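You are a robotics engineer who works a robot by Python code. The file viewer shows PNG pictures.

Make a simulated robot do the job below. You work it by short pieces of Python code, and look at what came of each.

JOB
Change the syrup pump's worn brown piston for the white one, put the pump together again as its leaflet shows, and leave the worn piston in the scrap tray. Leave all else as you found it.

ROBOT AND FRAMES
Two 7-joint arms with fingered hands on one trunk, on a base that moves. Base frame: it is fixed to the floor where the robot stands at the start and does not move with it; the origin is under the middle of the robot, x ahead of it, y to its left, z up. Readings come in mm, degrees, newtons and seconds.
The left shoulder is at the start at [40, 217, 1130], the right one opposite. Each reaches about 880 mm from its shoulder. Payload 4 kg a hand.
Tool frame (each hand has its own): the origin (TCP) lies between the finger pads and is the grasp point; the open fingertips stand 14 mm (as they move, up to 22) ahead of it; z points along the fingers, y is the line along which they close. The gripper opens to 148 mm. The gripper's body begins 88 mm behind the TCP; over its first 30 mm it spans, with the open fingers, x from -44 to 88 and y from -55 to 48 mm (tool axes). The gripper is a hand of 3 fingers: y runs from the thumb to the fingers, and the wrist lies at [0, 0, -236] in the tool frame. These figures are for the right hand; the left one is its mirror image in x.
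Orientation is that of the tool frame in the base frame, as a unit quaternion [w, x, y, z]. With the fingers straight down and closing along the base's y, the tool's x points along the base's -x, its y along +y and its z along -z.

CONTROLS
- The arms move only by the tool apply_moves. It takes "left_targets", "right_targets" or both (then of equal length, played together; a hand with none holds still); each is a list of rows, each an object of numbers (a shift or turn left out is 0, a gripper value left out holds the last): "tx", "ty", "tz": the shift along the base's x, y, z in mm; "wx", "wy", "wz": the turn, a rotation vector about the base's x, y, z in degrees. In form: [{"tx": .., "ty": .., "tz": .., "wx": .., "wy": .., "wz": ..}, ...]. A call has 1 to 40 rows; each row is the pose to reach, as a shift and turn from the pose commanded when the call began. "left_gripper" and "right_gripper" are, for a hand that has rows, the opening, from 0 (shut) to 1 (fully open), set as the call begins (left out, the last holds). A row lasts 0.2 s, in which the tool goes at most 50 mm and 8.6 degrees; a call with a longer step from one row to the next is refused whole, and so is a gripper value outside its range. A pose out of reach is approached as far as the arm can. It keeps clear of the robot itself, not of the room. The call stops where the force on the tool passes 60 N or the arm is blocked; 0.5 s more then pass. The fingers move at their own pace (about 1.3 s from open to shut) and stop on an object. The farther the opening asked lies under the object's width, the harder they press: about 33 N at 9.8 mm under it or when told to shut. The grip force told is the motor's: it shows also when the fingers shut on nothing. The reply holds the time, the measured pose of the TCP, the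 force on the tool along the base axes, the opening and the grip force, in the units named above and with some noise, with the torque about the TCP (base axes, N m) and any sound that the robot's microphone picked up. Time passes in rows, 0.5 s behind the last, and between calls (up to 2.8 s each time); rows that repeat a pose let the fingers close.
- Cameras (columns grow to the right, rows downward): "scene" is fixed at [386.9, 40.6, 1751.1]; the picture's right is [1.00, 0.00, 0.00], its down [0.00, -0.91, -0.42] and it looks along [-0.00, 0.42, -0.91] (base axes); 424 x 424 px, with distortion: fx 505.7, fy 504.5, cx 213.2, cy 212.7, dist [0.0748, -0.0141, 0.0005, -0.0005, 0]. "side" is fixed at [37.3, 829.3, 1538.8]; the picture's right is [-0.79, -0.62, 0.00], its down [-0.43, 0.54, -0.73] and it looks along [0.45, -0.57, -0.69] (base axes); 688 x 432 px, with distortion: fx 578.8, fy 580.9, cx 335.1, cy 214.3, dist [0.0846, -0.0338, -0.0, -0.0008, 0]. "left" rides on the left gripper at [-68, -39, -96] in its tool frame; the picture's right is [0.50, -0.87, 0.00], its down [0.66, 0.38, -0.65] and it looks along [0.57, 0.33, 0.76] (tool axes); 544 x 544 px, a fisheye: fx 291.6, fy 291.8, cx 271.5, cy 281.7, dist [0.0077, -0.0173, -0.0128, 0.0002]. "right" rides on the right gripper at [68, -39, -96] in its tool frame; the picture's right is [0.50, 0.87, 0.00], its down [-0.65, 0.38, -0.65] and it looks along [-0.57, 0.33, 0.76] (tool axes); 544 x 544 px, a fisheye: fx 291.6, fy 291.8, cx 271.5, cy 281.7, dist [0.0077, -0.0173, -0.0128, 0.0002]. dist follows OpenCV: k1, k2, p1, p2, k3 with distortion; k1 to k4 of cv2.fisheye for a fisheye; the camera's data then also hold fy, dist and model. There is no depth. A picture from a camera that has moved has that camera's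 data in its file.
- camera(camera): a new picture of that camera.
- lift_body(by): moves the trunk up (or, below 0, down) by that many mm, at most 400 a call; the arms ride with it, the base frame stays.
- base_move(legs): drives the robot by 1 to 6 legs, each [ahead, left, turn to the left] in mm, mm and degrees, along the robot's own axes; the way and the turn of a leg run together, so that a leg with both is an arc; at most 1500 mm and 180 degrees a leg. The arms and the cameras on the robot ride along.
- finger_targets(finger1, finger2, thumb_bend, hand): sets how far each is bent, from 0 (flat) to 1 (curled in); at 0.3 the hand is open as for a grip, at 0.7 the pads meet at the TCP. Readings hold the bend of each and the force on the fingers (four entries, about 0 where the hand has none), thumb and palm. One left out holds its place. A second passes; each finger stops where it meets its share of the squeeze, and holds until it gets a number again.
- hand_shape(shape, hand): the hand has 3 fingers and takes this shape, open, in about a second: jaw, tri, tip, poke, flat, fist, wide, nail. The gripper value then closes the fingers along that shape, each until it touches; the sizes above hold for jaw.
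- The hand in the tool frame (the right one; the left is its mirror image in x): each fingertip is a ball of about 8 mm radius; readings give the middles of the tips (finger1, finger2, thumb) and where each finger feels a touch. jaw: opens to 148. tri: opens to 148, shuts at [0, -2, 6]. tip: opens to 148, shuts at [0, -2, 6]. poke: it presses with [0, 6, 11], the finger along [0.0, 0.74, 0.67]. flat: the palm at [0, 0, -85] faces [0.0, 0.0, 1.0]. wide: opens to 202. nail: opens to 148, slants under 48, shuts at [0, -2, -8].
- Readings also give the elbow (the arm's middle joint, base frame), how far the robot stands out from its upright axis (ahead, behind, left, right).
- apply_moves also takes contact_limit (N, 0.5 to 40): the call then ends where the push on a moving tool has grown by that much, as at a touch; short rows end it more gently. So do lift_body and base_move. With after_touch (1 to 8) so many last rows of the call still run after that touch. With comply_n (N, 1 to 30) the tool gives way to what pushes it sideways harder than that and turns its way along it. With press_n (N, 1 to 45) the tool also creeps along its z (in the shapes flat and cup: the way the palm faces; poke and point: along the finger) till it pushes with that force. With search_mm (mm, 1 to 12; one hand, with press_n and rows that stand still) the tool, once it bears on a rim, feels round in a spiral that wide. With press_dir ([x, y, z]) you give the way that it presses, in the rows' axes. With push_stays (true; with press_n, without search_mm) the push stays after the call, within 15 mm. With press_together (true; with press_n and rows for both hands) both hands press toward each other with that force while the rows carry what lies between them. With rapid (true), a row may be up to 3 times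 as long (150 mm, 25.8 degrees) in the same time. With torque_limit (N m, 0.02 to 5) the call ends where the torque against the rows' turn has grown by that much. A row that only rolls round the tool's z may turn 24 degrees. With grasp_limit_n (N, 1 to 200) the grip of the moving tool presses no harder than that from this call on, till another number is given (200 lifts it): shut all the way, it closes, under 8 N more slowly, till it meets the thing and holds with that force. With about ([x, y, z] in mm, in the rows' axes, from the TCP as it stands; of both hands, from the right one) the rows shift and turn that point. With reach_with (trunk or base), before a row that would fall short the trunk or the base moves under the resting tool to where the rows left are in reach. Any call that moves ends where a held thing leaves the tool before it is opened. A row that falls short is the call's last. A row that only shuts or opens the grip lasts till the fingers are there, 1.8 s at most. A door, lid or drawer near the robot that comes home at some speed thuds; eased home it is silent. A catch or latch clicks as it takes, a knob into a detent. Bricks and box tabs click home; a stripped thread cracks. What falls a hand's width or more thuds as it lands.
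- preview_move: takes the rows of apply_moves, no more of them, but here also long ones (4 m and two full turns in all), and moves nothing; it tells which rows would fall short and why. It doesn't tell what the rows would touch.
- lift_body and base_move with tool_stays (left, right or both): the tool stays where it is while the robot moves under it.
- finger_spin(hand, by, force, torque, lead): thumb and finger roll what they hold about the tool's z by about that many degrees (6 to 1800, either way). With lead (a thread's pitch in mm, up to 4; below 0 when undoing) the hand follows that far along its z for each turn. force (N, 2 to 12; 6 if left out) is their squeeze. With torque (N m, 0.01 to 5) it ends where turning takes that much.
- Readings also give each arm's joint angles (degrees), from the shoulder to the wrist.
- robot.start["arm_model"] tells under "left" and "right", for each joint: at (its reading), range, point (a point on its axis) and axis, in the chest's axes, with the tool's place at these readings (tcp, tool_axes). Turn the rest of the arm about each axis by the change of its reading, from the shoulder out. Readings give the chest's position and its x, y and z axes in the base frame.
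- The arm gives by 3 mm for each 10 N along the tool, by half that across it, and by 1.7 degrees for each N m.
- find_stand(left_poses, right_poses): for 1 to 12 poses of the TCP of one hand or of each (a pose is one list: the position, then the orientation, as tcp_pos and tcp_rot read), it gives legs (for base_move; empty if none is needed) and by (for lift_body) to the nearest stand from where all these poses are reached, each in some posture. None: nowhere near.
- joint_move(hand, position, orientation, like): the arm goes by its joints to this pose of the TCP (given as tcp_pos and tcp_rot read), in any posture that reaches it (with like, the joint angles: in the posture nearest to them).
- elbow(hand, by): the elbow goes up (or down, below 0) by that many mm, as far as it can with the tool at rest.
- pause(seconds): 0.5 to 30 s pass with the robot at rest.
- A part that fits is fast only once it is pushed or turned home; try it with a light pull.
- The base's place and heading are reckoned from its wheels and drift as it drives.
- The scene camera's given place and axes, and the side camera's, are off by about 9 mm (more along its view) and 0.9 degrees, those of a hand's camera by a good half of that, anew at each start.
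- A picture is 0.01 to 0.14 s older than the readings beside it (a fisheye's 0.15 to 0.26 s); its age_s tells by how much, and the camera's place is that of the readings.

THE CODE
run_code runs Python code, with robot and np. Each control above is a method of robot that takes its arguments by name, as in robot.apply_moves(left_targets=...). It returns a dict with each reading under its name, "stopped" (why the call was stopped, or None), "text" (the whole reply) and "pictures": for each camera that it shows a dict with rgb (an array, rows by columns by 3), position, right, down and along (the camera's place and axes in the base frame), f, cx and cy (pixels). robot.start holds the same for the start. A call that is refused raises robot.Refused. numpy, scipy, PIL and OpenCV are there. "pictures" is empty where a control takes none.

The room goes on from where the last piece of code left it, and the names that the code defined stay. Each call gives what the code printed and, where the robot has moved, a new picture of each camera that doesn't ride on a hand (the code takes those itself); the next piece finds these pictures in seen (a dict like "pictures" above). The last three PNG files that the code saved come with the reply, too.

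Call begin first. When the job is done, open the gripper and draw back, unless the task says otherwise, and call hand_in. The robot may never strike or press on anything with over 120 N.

Request:
begin()

```text
The code runs in /workdir/runs/start0.
time: 0.0
left_tcp_pos: [163.7, 587.4, 1154.1]
left_tcp_rot: [-0.001, 0.0, 1.0, -0.002]
left_force: [0.0, 0.4, 0.3]
left_moment: [-0.01, 0.05, -0.01]
left_finger_gap: 148.0
left_finger_force: 0.2
left_shape: jaw
left_bend: [0.3, 0.3, 0.3]
left_finger forces: [0.0, 0.0, 0.0, 0.1, 0.1, 0.0]
left_fingertips: [[-70.6, 41.4, 5.8], [71.6, 40.6, 6.8], [0.2, -81.8, 5.3]]
left_joint angles: [123.5, 19.2, 60.3, 98.8, 12.4, 124.4, 97.1]
left_elbow: [312.6, 361.0, 1328.0]
right_tcp_pos: [451.0, 42.3, 1102.6]
right_tcp_rot: [-0.002, 0.001, 1.0, 0.001]
right_force: [0.3, 1.0, -1.2]
right_moment: [0.03, 0.03, 0.02]
right_finger_gap: 148.0
right_finger_force: 0.0
right_shape: jaw
right_bend: [0.3, 0.3, 0.3]
right_finger forces: [0.0, 0.0, 0.0, 0.0, 0.0, 0.0]
right_fingertips: [[69.7, 41.2, 5.9], [-70.8, 41.0, 5.9], [1.1, -83.0, 6.5]]
right_joint angles: [115.2, 5.7, -86.5, 83.0, -107.7, 121.9, 128.0]
right_elbow: [369.2, -223.6, 1287.0]
trunk travel left (down, up): [-300.0, 206.0]
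robot x, y, heading: [-2.0, -5.7, 0.1]
stands out: [533.0, 276.0, 641.0, 284.0]
chest position: [4.4, 1.6, 1129.0]
chest axes: [[1.0, 0.0, -0.004], [0.0, 1.0, -0.0018], [0.004, 0.0018, 1.0]]
at 0 s; pictures: scene, side
```

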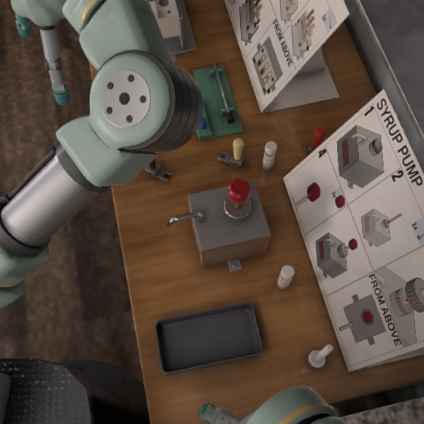

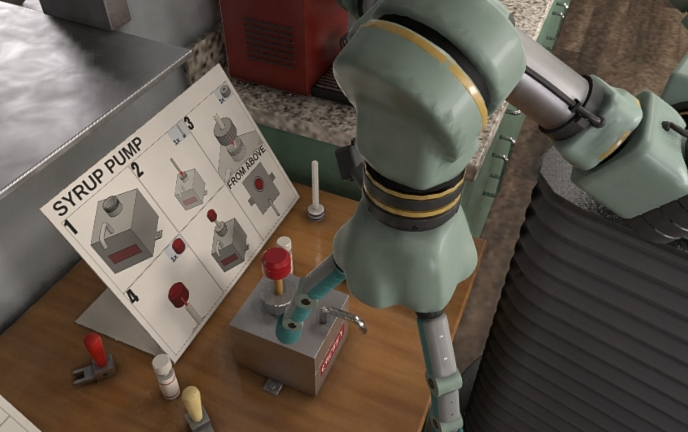

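```python
from PIL import Image
import cv2, json
print(robot.start.keys())
def save(p,name,s=1,crop=None):
    a=p['rgb'] if isinstance(p,dict) else p
    im=Image.fromarray(np.asarray(a).astype(np.uint8))
    if crop: im=im.crop(crop)
    im=im.resize((int(im.width*s),int(im.height*s)),Image.LANCZOS)
    im.save(name)
P0=robot.start['pictures']
for k,v in P0.items(): print(k,{a:b for a,b in v.items() if a!='rgb'})
save(P0['scene'],'scene.png',3)
save(P0['side'],'side.png',2.5)
r=robot.camera(camera='right'); pr=r['pictures']['right']
print({a:b for a,b in pr.items() if a!='rgb'})
save(pr,'right.png',2)
print(robot.start['arm_model'])
```

```text
dict_keys(['stopped', 'text', 'time', 'left_tcp_pos', 'left_tcp_rot', 'left_force', 'left_moment', 'left_finger_gap', 'left_finger_force', 'left_shape', 'left_bend', 'left_finger forces', 'left_fingertips', 'left_joint angles', 'left_elbow', 'right_tcp_pos', 'right_tcp_rot', 'right_force', 'right_moment', 'right_finger_gap', 'right_finger_force', 'right_shape', 'right_bend', 'right_finger forces', 'right_fingertips', 'right_joint angles', 'right_elbow', 'trunk travel left (down, up)', 'robot x, y, heading', 'stands out', 'chest position', 'chest axes', 'pictures', 'arm_model'])
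scene {'position': array([ 386.9,   40.6, 1751.1]), 'right': array([1.    , 0.0022, 0.    ]), 'down': array([ 0.002 , -0.9065, -0.4222]), 'along': array([-9.000e-04,  4.222e-01, -9.065e-01]), 'f': 505.7, 'cx': 213.2, 'cy': 212.7, 'fy': 504.5, 'dist': array([ 0.0748, -0.0141,  0.0005, -0.0005,  0.    ]), 'model': 'radial', 'age_s': 0.047}
right {'position': array([ 383.2,    6.3, 1197.6]), 'right': array([-0.497 ,  0.8678,  0.0027]), 'down': array([0.6584, 0.375 , 0.6526]), 'along': array([ 0.5654,  0.3261, -0.7577]), 'f': 291.6, 'cx': 271.5, 'cy': 281.7, 'fy': 291.8, 'dist': array([ 0.0077, -0.0173, -0.0128,  0.0002]), 'model': 'fisheye', 'age_s': 0.258}
left {'position': array([ 232.7,  550.5, 1249.4]), 'right': array([-0.4989, -0.8666,  0.0015]), 'down': array([-0.6554,  0.3784,  0.6537]), 'along': array([-0.5671,  0.3252, -0.7568]), 'f': 291.6, 'cx': 271.5, 'cy': 281.7, 'fy': 291.8, 'dist': array([ 0.0077, -0.0173, -0.0128,  0.0002]), 'model': 'fisheye', 'age_s': 0.212}
side {'position': array([  37.3,  829.3, 1538.8]), 'right': array([-0.7852, -0.6192,  0.    ]), 'down': array([-0.4255,  0.5396, -0.7265]), 'along': array([ 0.4499, -0.5705, -0.6871]), 'f': 578.8, 'cx': 335.1, 'cy': 214.3, 'fy': 580.9, 'dist': array([ 0.0846, -0.0338, -0.    , -0.0008,  0.    ]), 'model': 'radial', 'age_s': 0.043}
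{'position': array([ 383.2,    6.3, 1197.6]), 'right': array([-0.497 ,  0.8678,  0.0027]), 'down': array([0.6584, 0.375 , 0.6526]), 'along': array([ 0.5654,  0.3261, -0.7577]), 'f': 291.6, 'cx': 271.5, 'cy': 281.7, 'fy': 291.8, 'dist': array([ 0.0077, -0.0173, -0.0128,  0.0002]), 'model': 'fisheye', 'age_s': 0.258}
{'left': {'at': [123.53, 19.21, 60.31, 98.82, 12.42, 124.38, 97.05], 'range': [[-66.0, 170.0], [-23.0, 147.0], [-147.0, 147.0], [2.0, 144.0], [-164.0, 164.0], [-164.0, 164.0], [-172.0, 172.0]], 'point': [[35.5, 144.3, 1.2], [35.5, 214.5, 1.4], [121.5, 250.4, 58.9], [306.8, 359.0, 200.9], [272.0, 440.0, 232.9], [153.5, 583.6, 265.1], [153.9, 583.7, 210.1]], 'axis': [[0.0, -1.0, -0.0018], [-0.5558, -0.0015, 0.8313], [-0.7851, -0.3281, -0.5254], [-0.3473, -0.4692, 0.8119], [0.6272, -0.7599, -0.1708], [-0.1098, -0.8607, 0.4972], [-0.007, -0.0026, 1.0]], 'slides': [False, False, False, False, False, False, False], 'tcp': [155.2, 584.2, 29.5], 'tool_axes': [[-1.0, 0.0, -0.007], [0.0, 1.0, 0.0026], [0.007, 0.0026, -1.0]]}, 'right': {'at': [115.16, 5.73, -86.5, 82.99, -107.68, 121.88, 128.01], 'range': [[-66.0, 170.0], [-23.0, 147.0], [-147.0, 147.0], [2.0, 144.0], [-164.0, 164.0], [-164.0, 164.0], [-172.0, 172.0]], 'point': [[35.5, -148.5, 0.7], [35.5, -218.6, 0.6], [134.0, -229.7, 47.3], [365.7, -225.5, 159.3], [407.7, -145.7, 185.1], [440.4, 38.2, 213.6], [440.7, 38.4, 158.6]], 'axis': [[0.0, -1.0, -0.0018], [0.4288, 0.0017, -0.9034], [0.8989, -0.1007, 0.4264], [-0.4335, -0.0623, 0.899], [0.1731, 0.9733, 0.1509], [-0.529, 0.6855, -0.5002], [0.0054, 0.0042, -1.0]], 'slides': [False, False, False, False, False, False, False], 'tcp': [441.6, 39.2, -22.1], 'tool_axes': [[-1.0, 0.0022, -0.0054], [0.0022, 1.0, 0.0042], [0.0054, 0.0042, -1.0]]}}
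at 0 s; pictures: scene.png, side.png, right.png
```

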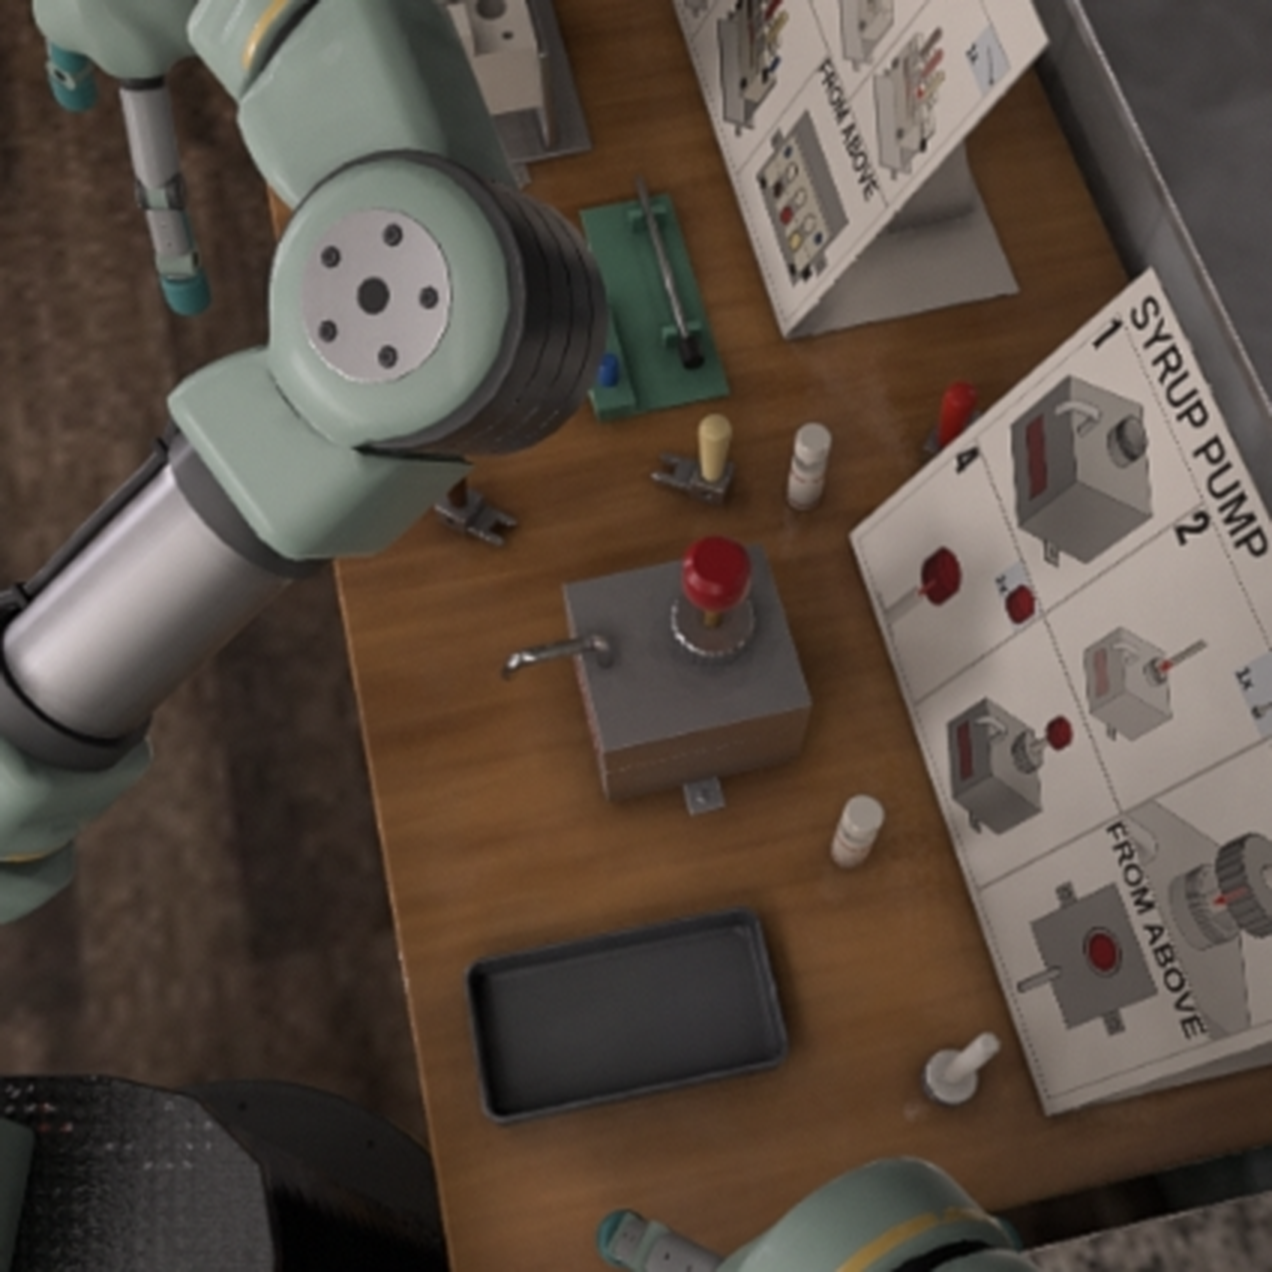

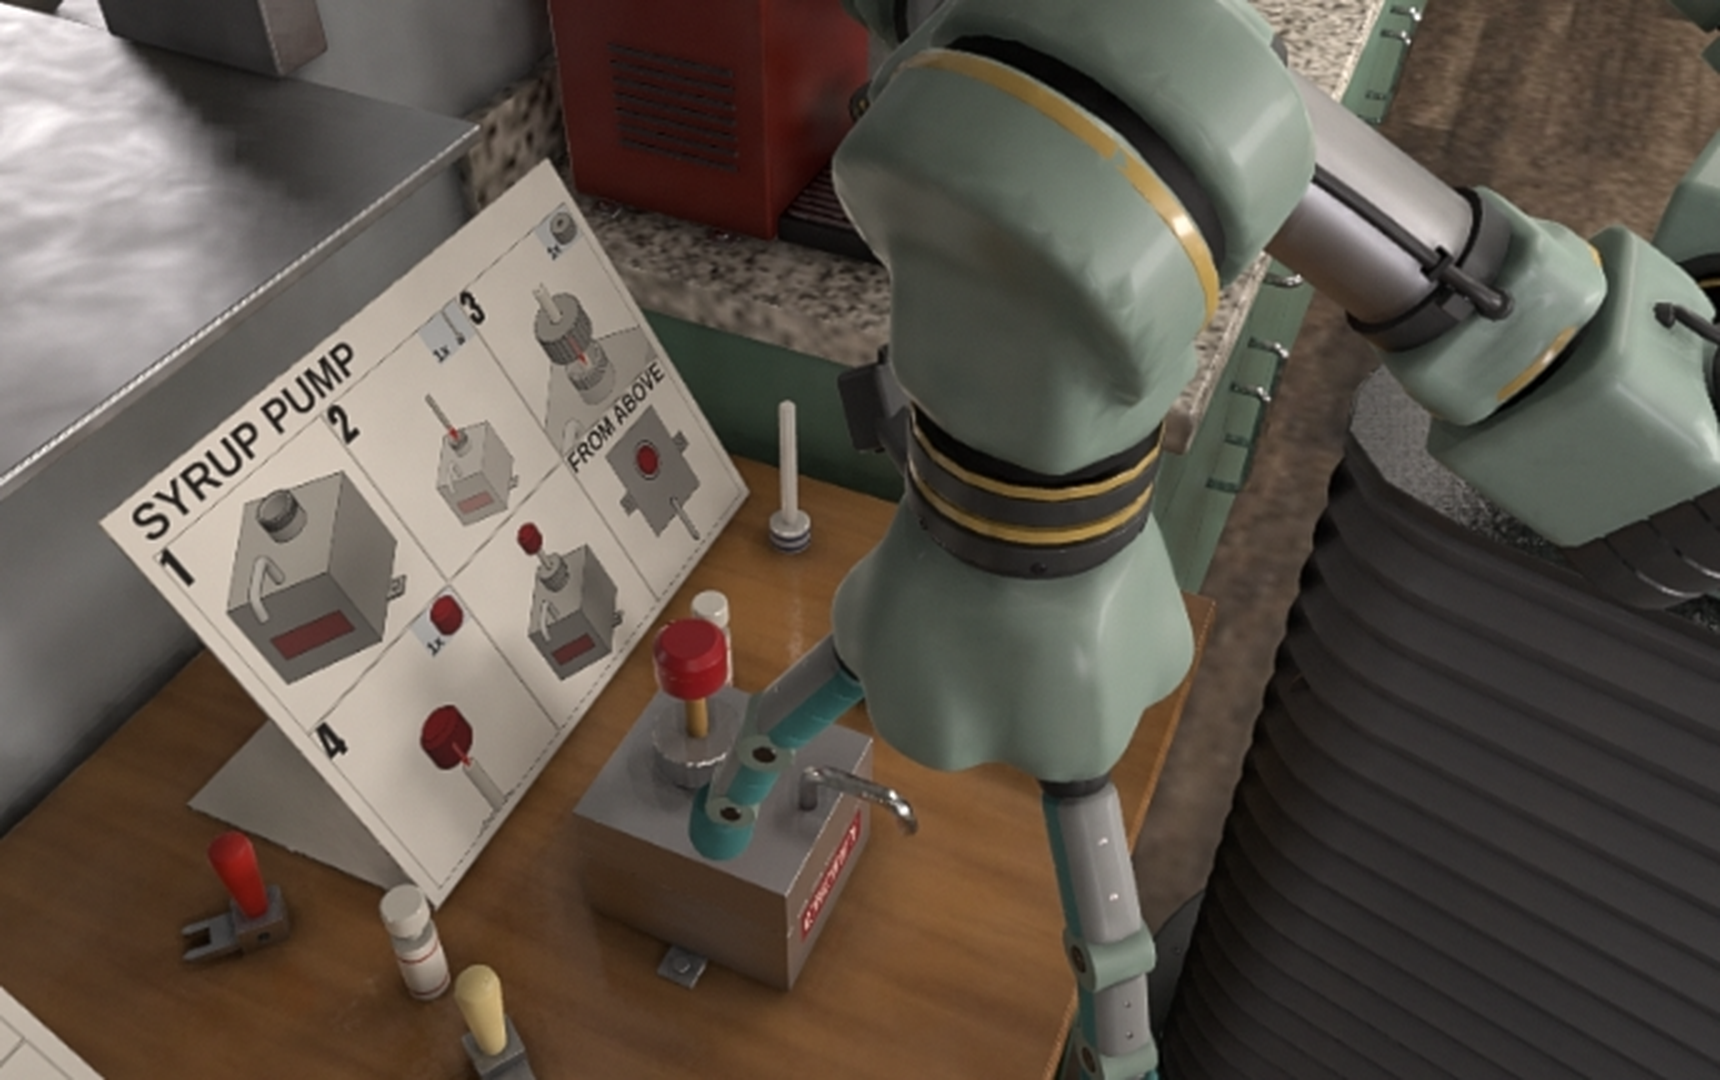

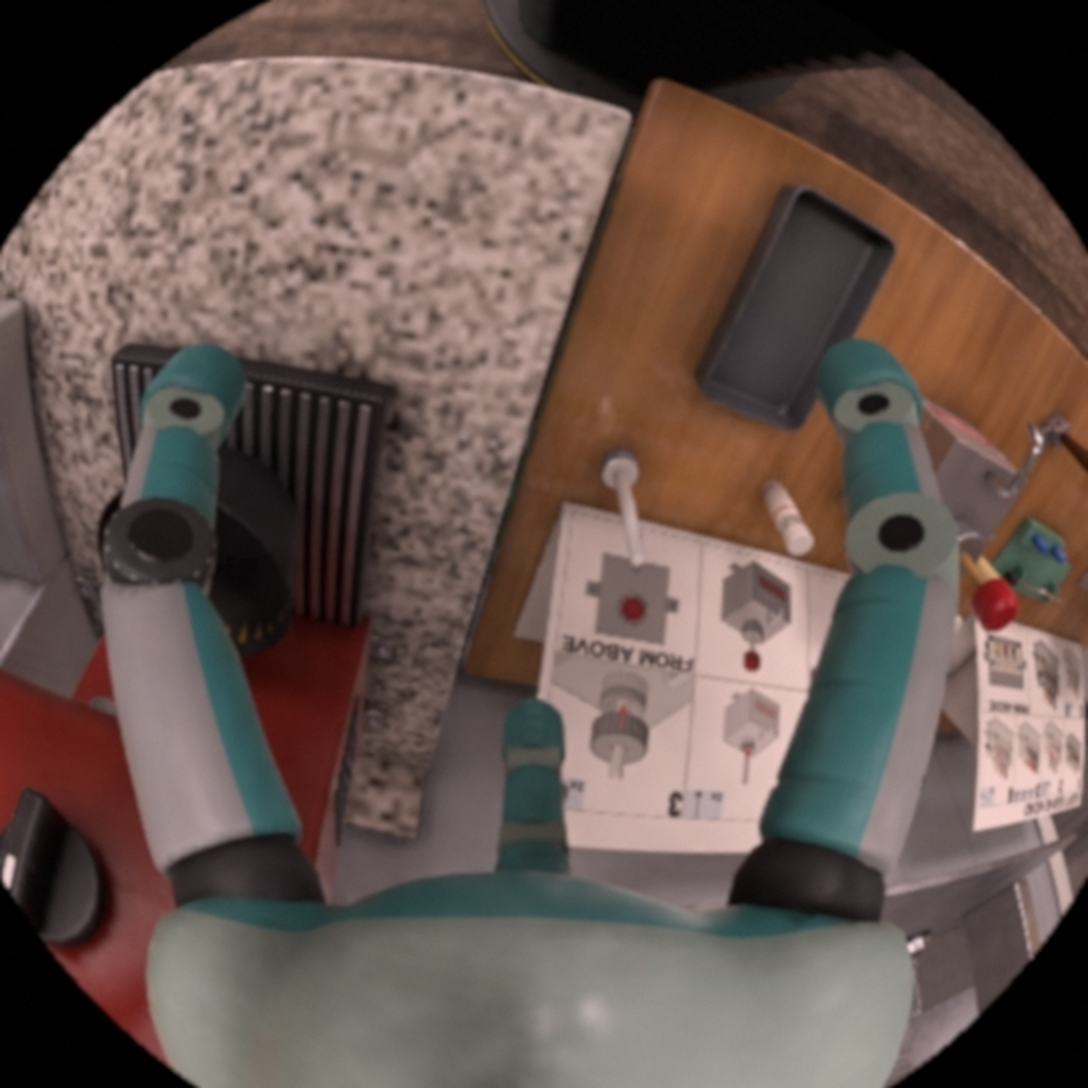

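```python
from scipy.spatial.transform import Rotation as Rot
def Kof(p): return np.array([[p['f'],0,p['cx']],[0,p['fy'],p['cy']],[0,0,1.]])
def Rof(p): return np.array([p['right'],p['down'],p['along']])
def ray(p,u,v):
    pt=np.array([[[u,v]]],float)
    if p['model']=='fisheye':
        x=(u-p['cx'])/p['f']; y=(v-p['cy'])/p['fy']; td=np.hypot(x,y); k=p['dist']; t=td
        for _ in range(30):
            f=t*(1+k[0]*t**2+k[1]*t**4+k[2]*t**6+k[3]*t**8)-td
            df=1+3*k[0]*t**2+5*k[1]*t**4+7*k[2]*t**6+9*k[3]*t**8
            t-=f/df
        d=np.array([np.sin(t)*x/max(td,1e-9),np.sin(t)*y/max(td,1e-9),np.cos(t)])
    else:
        n=cv2.undistortPoints(pt,Kof(p),np.array(p['dist']))[0,0]; d=np.array([n[0],n[1],1.])
    d=Rof(p).T@d
    return np.array(p['position'],float),d/np.linalg.norm(d)
def proj(p,X):
    X=np.atleast_2d(np.array(X,float)); c=(X-p['position'])@Rof(p).T
    if p['model']=='fisheye':
        r=np.hypot(c[:,0],c[:,1]); t=np.arctan2(r,c[:,2]); k=p['dist']
        td=t*(1+k[0]*t**2+k[1]*t**4+k[2]*t**6+k[3]*t**8)
        out=np.c_[p['cx']+p['f']*td*c[:,0]/np.maximum(r,1e-9),p['cy']+p['fy']*td*c[:,1]/np.maximum(r,1e-9)]
    else:
        out=cv2.projectPoints(c,np.zeros(3),np.zeros(3),Kof(p),np.array(p['dist']))[0][:,0]
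    return out if len(out)>1 else out[0]
def tri(obs):
    A=np.zeros((3,3));b=np.zeros(3);rs=[ray(*o) for o in obs]
    for o,d in rs:
        M=np.eye(3)-np.outer(d,d);A+=M;b+=M@o
    X=np.linalg.solve(A,b)
    return X.round(1),[round(float(np.linalg.norm(np.cross(X-o,d))),1) for o,d in rs]
def onz(p,u,v,z):
    o,d=ray(p,u,v); return (o+d*(z-o[2])/d[2]).round(1)
def px(u,v,s,off=(0,0)): return ((u+.5)/s-.5+off[0],(v+.5)/s-.5+off[1])
S0,D0=P0['scene'],P0['side']
def t3(a,b,c=None):
    o=[(S0,*px(*a,3)),(D0,*px(*b,2.5))] if b else [(S0,*px(*a,3))]
    if c: o.append((pr,*px(*c,2)))
    return tri(o)
print('knob top',t3((718,565),(690,643),(997,608)))
print('white top',t3((988,1043),(787,405),(640,560)))
print('white base',t3((950,1075),(789,522),(621,470)))
print('bottle1 top',t3((863,812),(710,602),(800,543)))
print('bottle2 top',t3((813,438),(404,903)))
print('spout tip',t3((507,672),(912,828)))
print('box corner',t3((565,585),(790,892)))
print('box corner',t3((763,548),(574,813)))
print('box corner',t3((604,752),(872,738)))
print('leaf corner',t3((850,538),(440,905)))
print('leaf corner',t3((1045,1113),(748,492),(565,503)))
print('leaf top corner',t3((1152,268),(100,523)))
print('tray',t3((468,968),None,(893,240)),t3((490,1122),None,(797,186)),t3((788,1058),None,(698,385)),t3((755,908),None,(795,428)))
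save(D0,'a.png',6,(30,50,310,370))
save(S0,'b.png',6,(270,80,424,380))
```

```text
knob top (array([433.2, 458.9, 947.5]), [4.6, 3.1, 4.7])
white top (array([580.8, 198.5, 883.2]), [2.0, 1.4, 1.2])
white base (array([581.3, 198.3, 765.1]), [0.7, 2.9, 2.2])
bottle1 top (array([527.9, 346.8, 830.6]), [1.7, 1.4, 1.8])
bottle2 top (array([506.8, 624.8, 834. ]), [1.3, 1.3])
spout tip (array([300.6, 429.7, 865.2]), [0.3, 0.3])
box corner (array([334.4, 497.7, 853. ]), [1.5, 1.5])
box corner (array([468.2, 530.3, 845.7]), [0.6, 0.6])
box corner (array([363.5, 382.1, 848.4]), [0.6, 0.6])
leaf corner (array([541.5, 588.7, 753.2]), [0.9, 0.9])
leaf corner (array([642.3, 178.9, 750.5]), [1.7, 1.9, 0.3])
leaf top corner (array([ 688.5,  625.9, 1017. ]), [1.5, 1.5])
tray (array([275.1, 263.4, 767.4]), [0.3, 0.3]) (array([296.6, 169. , 771.3]), [2.8, 2.8]) (array([479.8, 208.7, 759.3]), [0.4, 0.4]) (array([460.9, 302.7, 769.2]), [0.8, 0.8])
at 0 s; pictures: a.png, b.png
```

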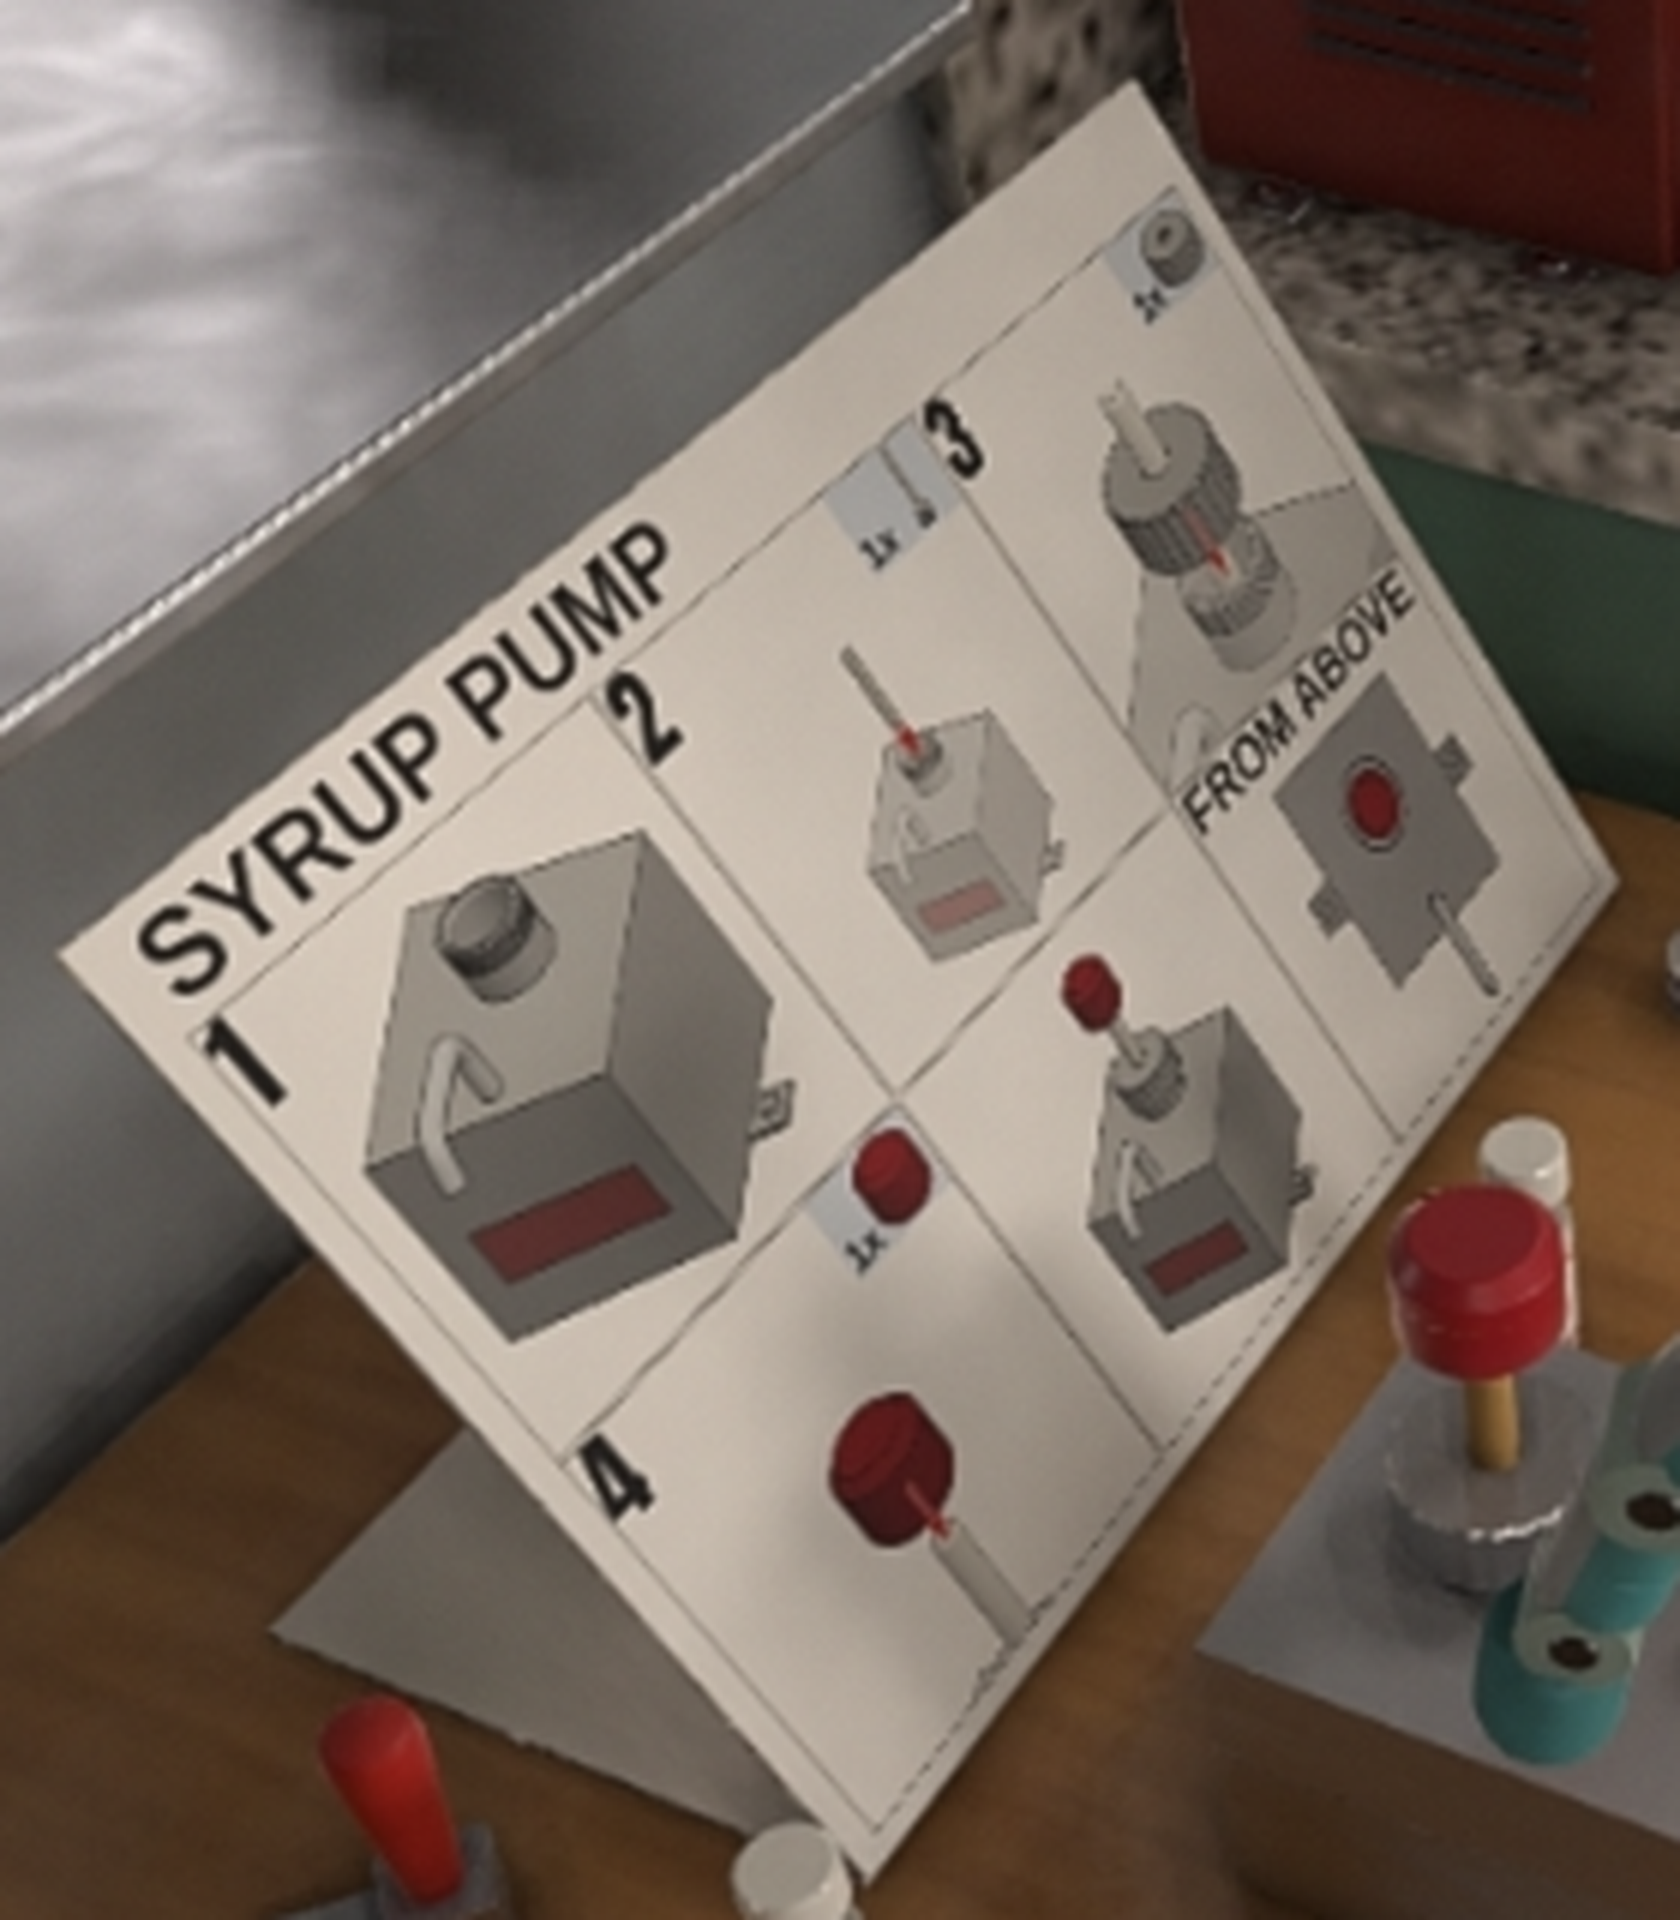

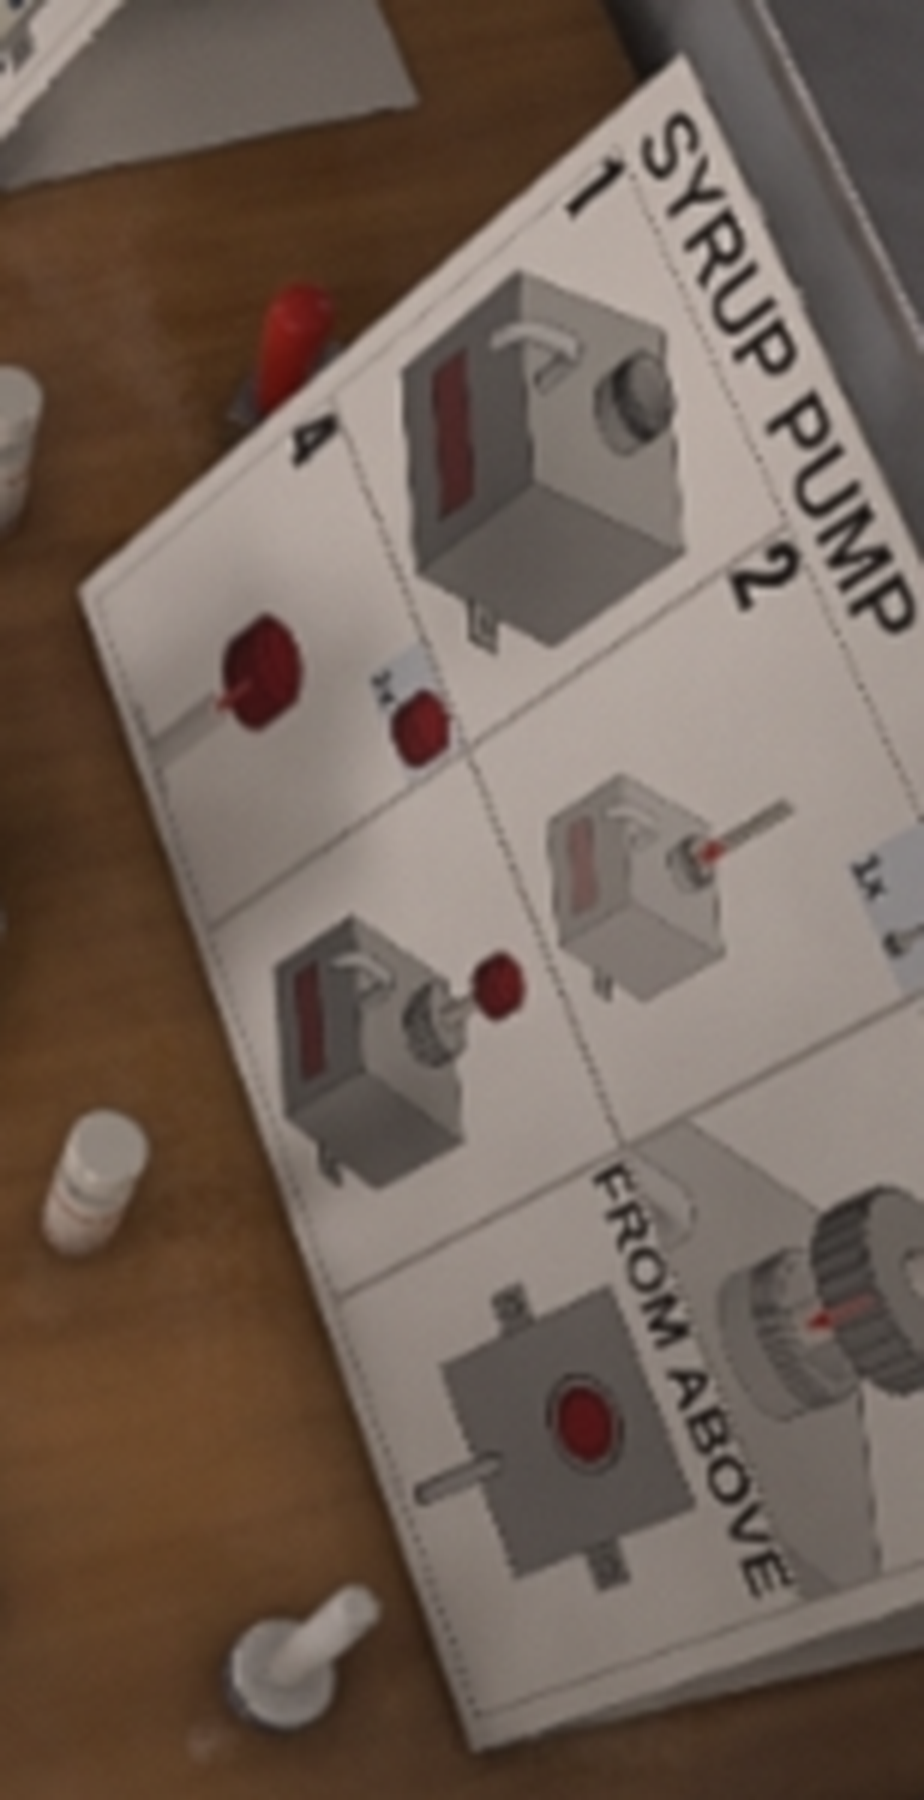

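```python
ST={'r':robot.start}
def upd(r): 
    if 'left_tcp_pos' in r: ST['r']=r
    return r
def pose(h,r=None):
    r=r or ST['r']; q=r[h+'_tcp_rot']
    return np.array(r[h+'_tcp_pos'],float),Rot.from_quat([q[1],q[2],q[3],q[0]])
R0=Rot.from_matrix(np.diag([-1.,1,-1]))
def Rdown(yaw): return Rot.from_euler('z',yaw,degrees=True)*R0
def yawof(R): 
    m=(R*R0.inv()).as_matrix(); return np.degrees(np.arctan2(m[1,0],m[0,0]))
def quat(R): q=R.as_quat(); return [q[3],q[0],q[1],q[2]]
def row(t=(0,0,0),w=(0,0,0)): return dict(tx=float(t[0]),ty=float(t[1]),tz=float(t[2]),wx=float(w[0]),wy=float(w[1]),wz=float(w[2]))
def show(h,r=None):
    r=r or ST['r']; p,R=pose(h,r)
    print(h,'t',r['time'],'pos',p,'yaw %.1f'%yawof(R),'z',R.as_matrix()[:,2].round(3),'F',r[h+'_force'],'M',r[h+'_moment'],'gap',r[h+'_finger_gap'],'gf',r[h+'_finger_force'],'stop:',r['stopped'])
    for l in r['text'].split('\n'):
        if any(k in l.lower() for k in ['sound','heard','click','thud','short','crack','microphone']): print('   !!',l)
def mv(h,rows,grip=None,quiet=False,**kw):
    a={h+'_targets':rows}
    if grip is not None: a[h+'_gripper']=float(grip)
    r=upd(robot.apply_moves(**a,**kw))
    if not quiet: show(h,r)
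    return r
def mkrows(dt,dw,step=30,astep=6,hold=0):
    dt=np.array(dt,float);dw=np.array(dw,float)
    n=int(max(1,np.ceil(np.linalg.norm(dt)/step),np.ceil(np.linalg.norm(dw)/astep)))
    return [row(dt*(i+1)/n,dw*(i+1)/n) for i in range(n)]+[row(dt,dw)]*hold
def rel(h,dt=(0,0,0),dw=(0,0,0),step=30,astep=6,hold=0,**kw):
    return mv(h,mkrows(dt,dw,step,astep,hold),**kw)
def delta(h,p=None,R=None):
    p0,Rc=pose(h)
    return (np.zeros(3) if p is None else np.array(p,float)-p0),(np.zeros(3) if R is None else (R*Rc.inv()).as_rotvec(degrees=True))
def goto(h,p=None,R=None,**kw):
    dt,dw=delta(h,p,R); return rel(h,dt,dw,**kw)
def prev(h,p=None,R=None):
    dt,dw=delta(h,p,R); r=robot.preview_move(**{h+'_targets':mkrows(dt,dw)}); print(r['text']); return r
def cam(n):
    r=upd(robot.camera(camera=n)); return r['pictures'][n]
for u,v in [(335,560),(450,1270),(270,200)]: print('edge',onz(S0,*px(u,v,3),750))
print('table corner',onz(pr,*px(660,78,2),750))
prev('right',(470,260,1090),Rdown(0))
pl=cam('left'); save(pl,'left.png',2)
```

```text
edge [158.6 571.4 750. ]
edge [272.1  86.3 750. ]
edge [ 76.8 910.2 750. ]
table corner [287.6  46.9 750. ]
right hand would fall short: row 6, 7, 8 (row 6: the arm would meet the robot's body; short by 14.0 mm and 0.0 degrees; no clear posture reaches the last pose from here; it does with the base 71.0 mm ahead and 71.0 to the left; it does with the tool turned by [30.0, 0.0, 0.0] degrees about the base axes; with reach_with the robot looks for a place from which the rows are in reach)
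right fingertips at the last pose, as now bent (base frame): [[397.0, 301.0, 1085.0], [539.0, 301.0, 1085.0], [468.0, 178.0, 1085.0]]
at 0 s; pictures: scene, side, left.png
```

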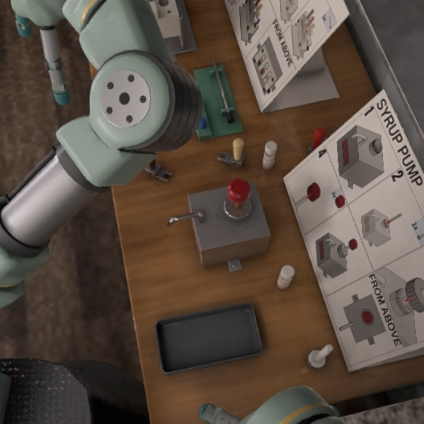

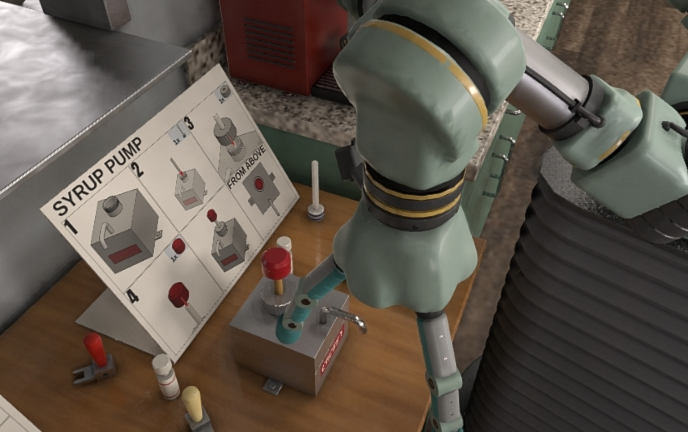

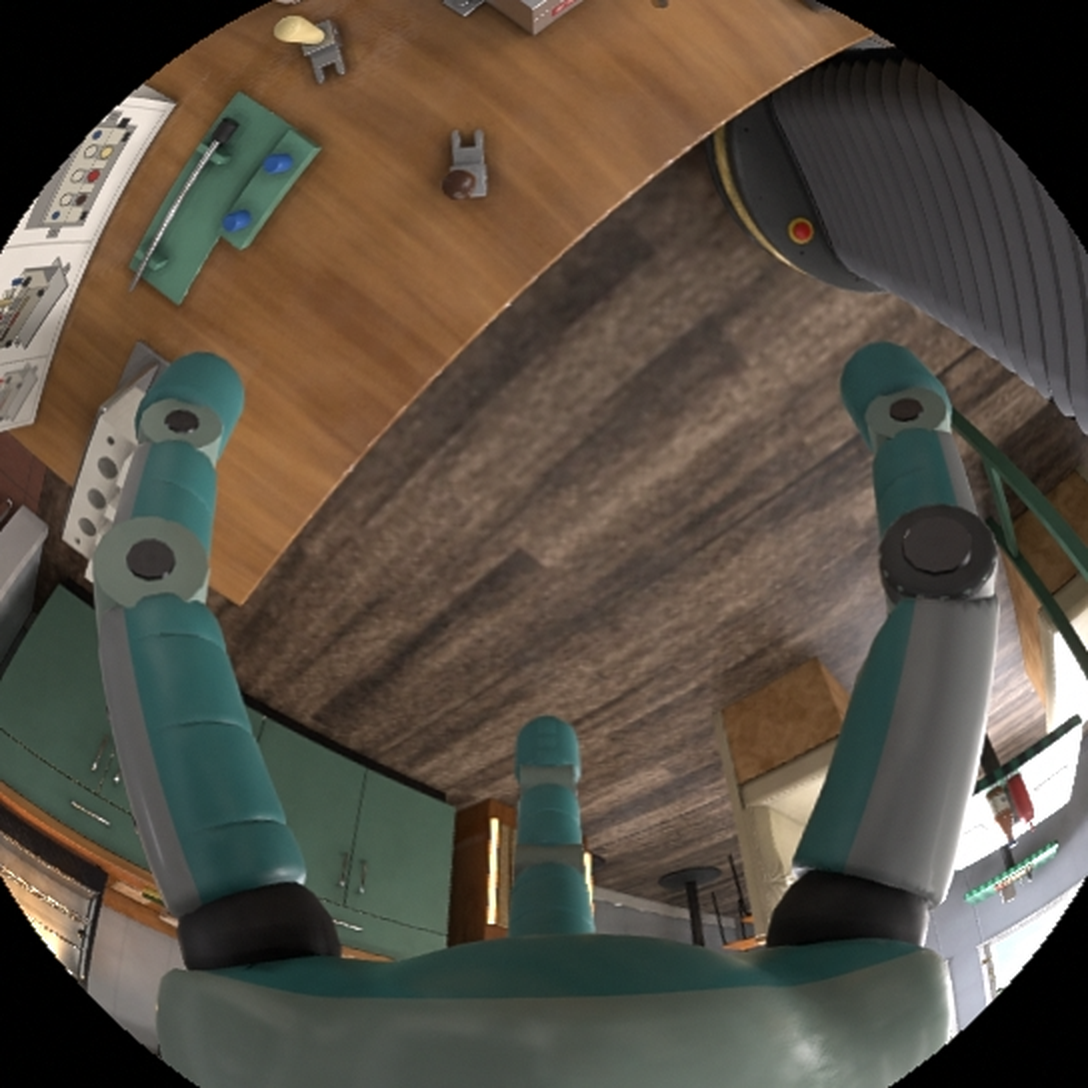

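```python
AM=robot.start['arm_model']
def fk(h,q,r=None):
    r=r or ST['r']; m=AM[h]; R=np.eye(3); t=np.zeros(3); pts=[]
    for i in range(7):
        a=np.array(m['axis'][i]); p=np.array(m['point'][i]); pts.append(R@p+t)
        Ri=Rot.from_rotvec(a/np.linalg.norm(a)*np.radians(q[i]-m['at'][i])).as_matrix()
        t=R@(p-Ri@p)+t; R=R@Ri
    C=np.array(r['chest axes']).T; c=np.array(r['chest position'])
    return c+C@(R@np.array(m['tcp'])+t), C@R@np.array(m['tool_axes']).T, np.array([c+C@p for p in pts])
from scipy.optimize import least_squares
def iks(h,p,R,n=40,dz=0,seed=0):
    rg=np.array(AM[h]['range']); rs=np.random.RandomState(seed); out=[]
    def f(q):
        P,M,_=fk(h,q); return np.r_[(P+[0,0,dz]-p),200*Rot.from_matrix(M@R.as_matrix().T).as_rotvec()]
    for i in range(n):
        s=least_squares(f,rs.uniform(rg[:,0],rg[:,1]),bounds=(rg[:,0],rg[:,1]),max_nfev=60)
        if s.cost<1: out.append((s.x.round(0),(fk(h,s.x)[2][3]+[0,0,dz]).round(0)))
    return out
print(fk('left',ST['r']['left_joint angles']))
for s in sorted(iks('left',np.array([433,459,930.]),Rdown(180),n=30),key=lambda s:s[1][1]): print(s)
for y in (0,90,179,-90): prev('left',(400,459,1100),Rdown(y))
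```

```text
(array([ 159.79794267,  585.84388292, 1156.89629582]), array([[-1.00002958e+00, -7.57356643e-04,  2.29048496e-03],
       [-7.80714320e-04,  1.00000431e+00,  8.97335866e-04],
       [-2.29117523e-03,  8.95572007e-04, -1.00003447e+00]]), array([[  39.9048    ,  145.90216   , 1129.79826   ],
       [  39.90563856,  216.10252   , 1129.87189984],
       [ 126.17075783,  252.08796998, 1186.92159017],
       [ 312.12662356,  360.90046842, 1327.9023391 ],
       [ 277.50591145,  441.95847376, 1359.95020766],
       [ 159.20753244,  585.64500464, 1392.50463583],
       [ 159.34850464,  585.65135655, 1337.50274231]]))
(array([  86.,   -9.,   79.,  100.,  -44., -126., -135.]), array([ 405.,  187., 1113.]))
(array([ 106.,   -9.,  103.,  100.,  -76.,  -92., -151.]), array([ 394.,  188., 1222.]))
(array([ 83.,  -8.,  75., 100.,  45., 133., -49.]), array([ 404.,  191., 1095.]))
(array([110.,  -8., 109., 100.,  48.,  85., -21.]), array([ 387.,  195., 1245.]))
(array([  81.,   -8.,   72.,  100.,  -31., -139., -126.]), array([ 403.,  196., 1082.]))
(array([ 79.,  -7.,  69., 100.,  41., 143., -56.]), array([ 401.,  198., 1072.]))
(array([ 76.,  -6.,  65., 100.,  35., 154., -64.]), array([ 398.,  206., 1052.]))
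(array([ 74.,  -5.,  62., 100.,  29., 164., -72.]), array([ 395.,  212., 1041.]))
(array([130.,   5., 136., 100.,  29.,  54.,   8.]), array([ 333.,  269., 1343.]))
(array([135.,  12., 145., 100.,  15.,  46.,  24.]), array([ 307.,  307., 1363.]))
(array([135.,  12., 146., 100.,  14.,  45.,  25.]), array([ 305.,  310., 1364.]))
(array([-35., 146., -11., 100., -43.,  47.,  72.]), array([ 235.,  424., 1360.]))
(array([-40., 118.,  25., 100., 133., -82., -44.]), array([ 178.,  532., 1254.]))
(array([  56.,   66.,  -36.,  100.,  142., -150.,   -2.]), array([ 189.,  543., 1059.]))
(array([  64.,   69.,  -48.,  100., -149.,  139.,   63.]), array([ 183.,  550., 1082.]))
(array([  70.,   71.,  -58.,  100., -142.,  132.,   68.]), array([ 179.,  554., 1097.]))
(array([  75.,   72.,  -63.,  100.,  134., -129.,  -17.]), array([ 177.,  555., 1106.]))
(array([  83.,   73.,  -74.,  100., -133.,  123.,   74.]), array([ 175.,  557., 1121.]))
every row is in reach
left fingertips at the last pose, as now bent (base frame): [[471.0, 500.0, 1096.0], [329.0, 500.0, 1096.0], [400.0, 377.0, 1095.0]]
left hand would fall short: row 15, 16 (row 15: joint 6, 7 at its end (1 is at the shoulder); short by 14.0 mm and 5.0 degrees; another posture of the arm reaches the last pose; with reach_with the robot looks for a place from which the rows are in reach)
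left fingertips at the last pose, as now bent (base frame): [[358.0, 530.0, 1096.0], [358.0, 388.0, 1096.0], [481.0, 459.0, 1095.0]]
left hand would fall short: row 17, 18, 19, 20, 21, 22, 23, 24, 25, 26, 27, 28, 29, 30 (row 17: joint 6, 7 at its end (1 is at the shoulder); short by 8.0 mm and 5.0 degrees; another posture of the arm reaches the last pose; with reach_with the robot looks for a place from which the rows are in reach)
left fingertips at the last pose, as now bent (base frame): [[328.0, 419.0, 1096.0], [470.0, 417.0, 1096.0], [401.0, 541.0, 1095.0]]
every row is in reach
left fingertips at the last pose, as now bent (base frame): [[441.0, 388.0, 1096.0], [441.0, 530.0, 1096.0], [318.0, 459.0, 1095.0]]
at 0 s; pictures: scene, side
```

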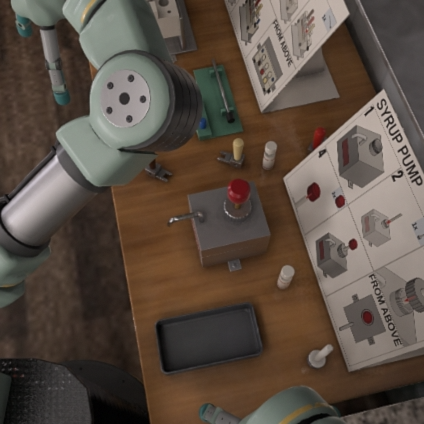

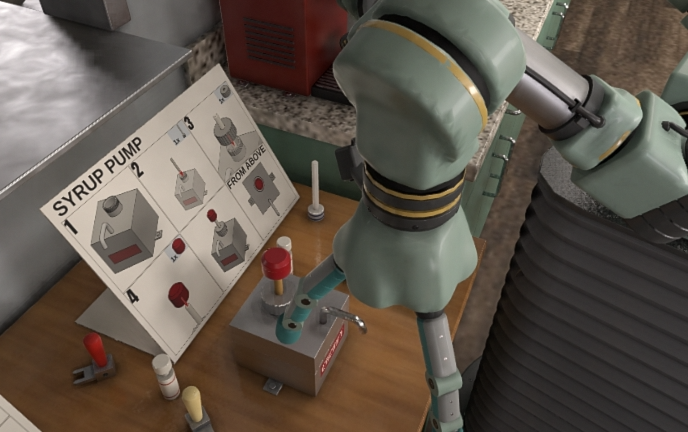

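```python
prev('left',(400,440,1090),Rdown(-136))
r=goto('left',(400,440,1090),Rdown(-136),hold=1)
print(r['left_joint angles'],r['left_elbow'],r['chest position'])
L1=cam('left'); save(L1,'left.png',2.5)
```

```text
every row is in reach
left fingertips at the last pose, as now bent (base frame): [[377.0, 361.0, 1086.0], [479.0, 460.0, 1086.0], [343.0, 499.0, 1085.0]]
left t 5.2 pos [ 399.8  439.1 1089.7] yaw -136.0 z [ 0.002 -0.004 -1.   ] F [0.1, 0.2, -1.3] M [0.01, -0.01, -0.01] gap 148.0 gf 0.0 stop: None
[130.4, -11.6, 104.6, 100.2, 22.9, 95.8, 25.2] [322.2, 170.7, 1361.9] [5.2, 1.6, 1127.6]
at 5 s; pictures: scene, side, left.png
```

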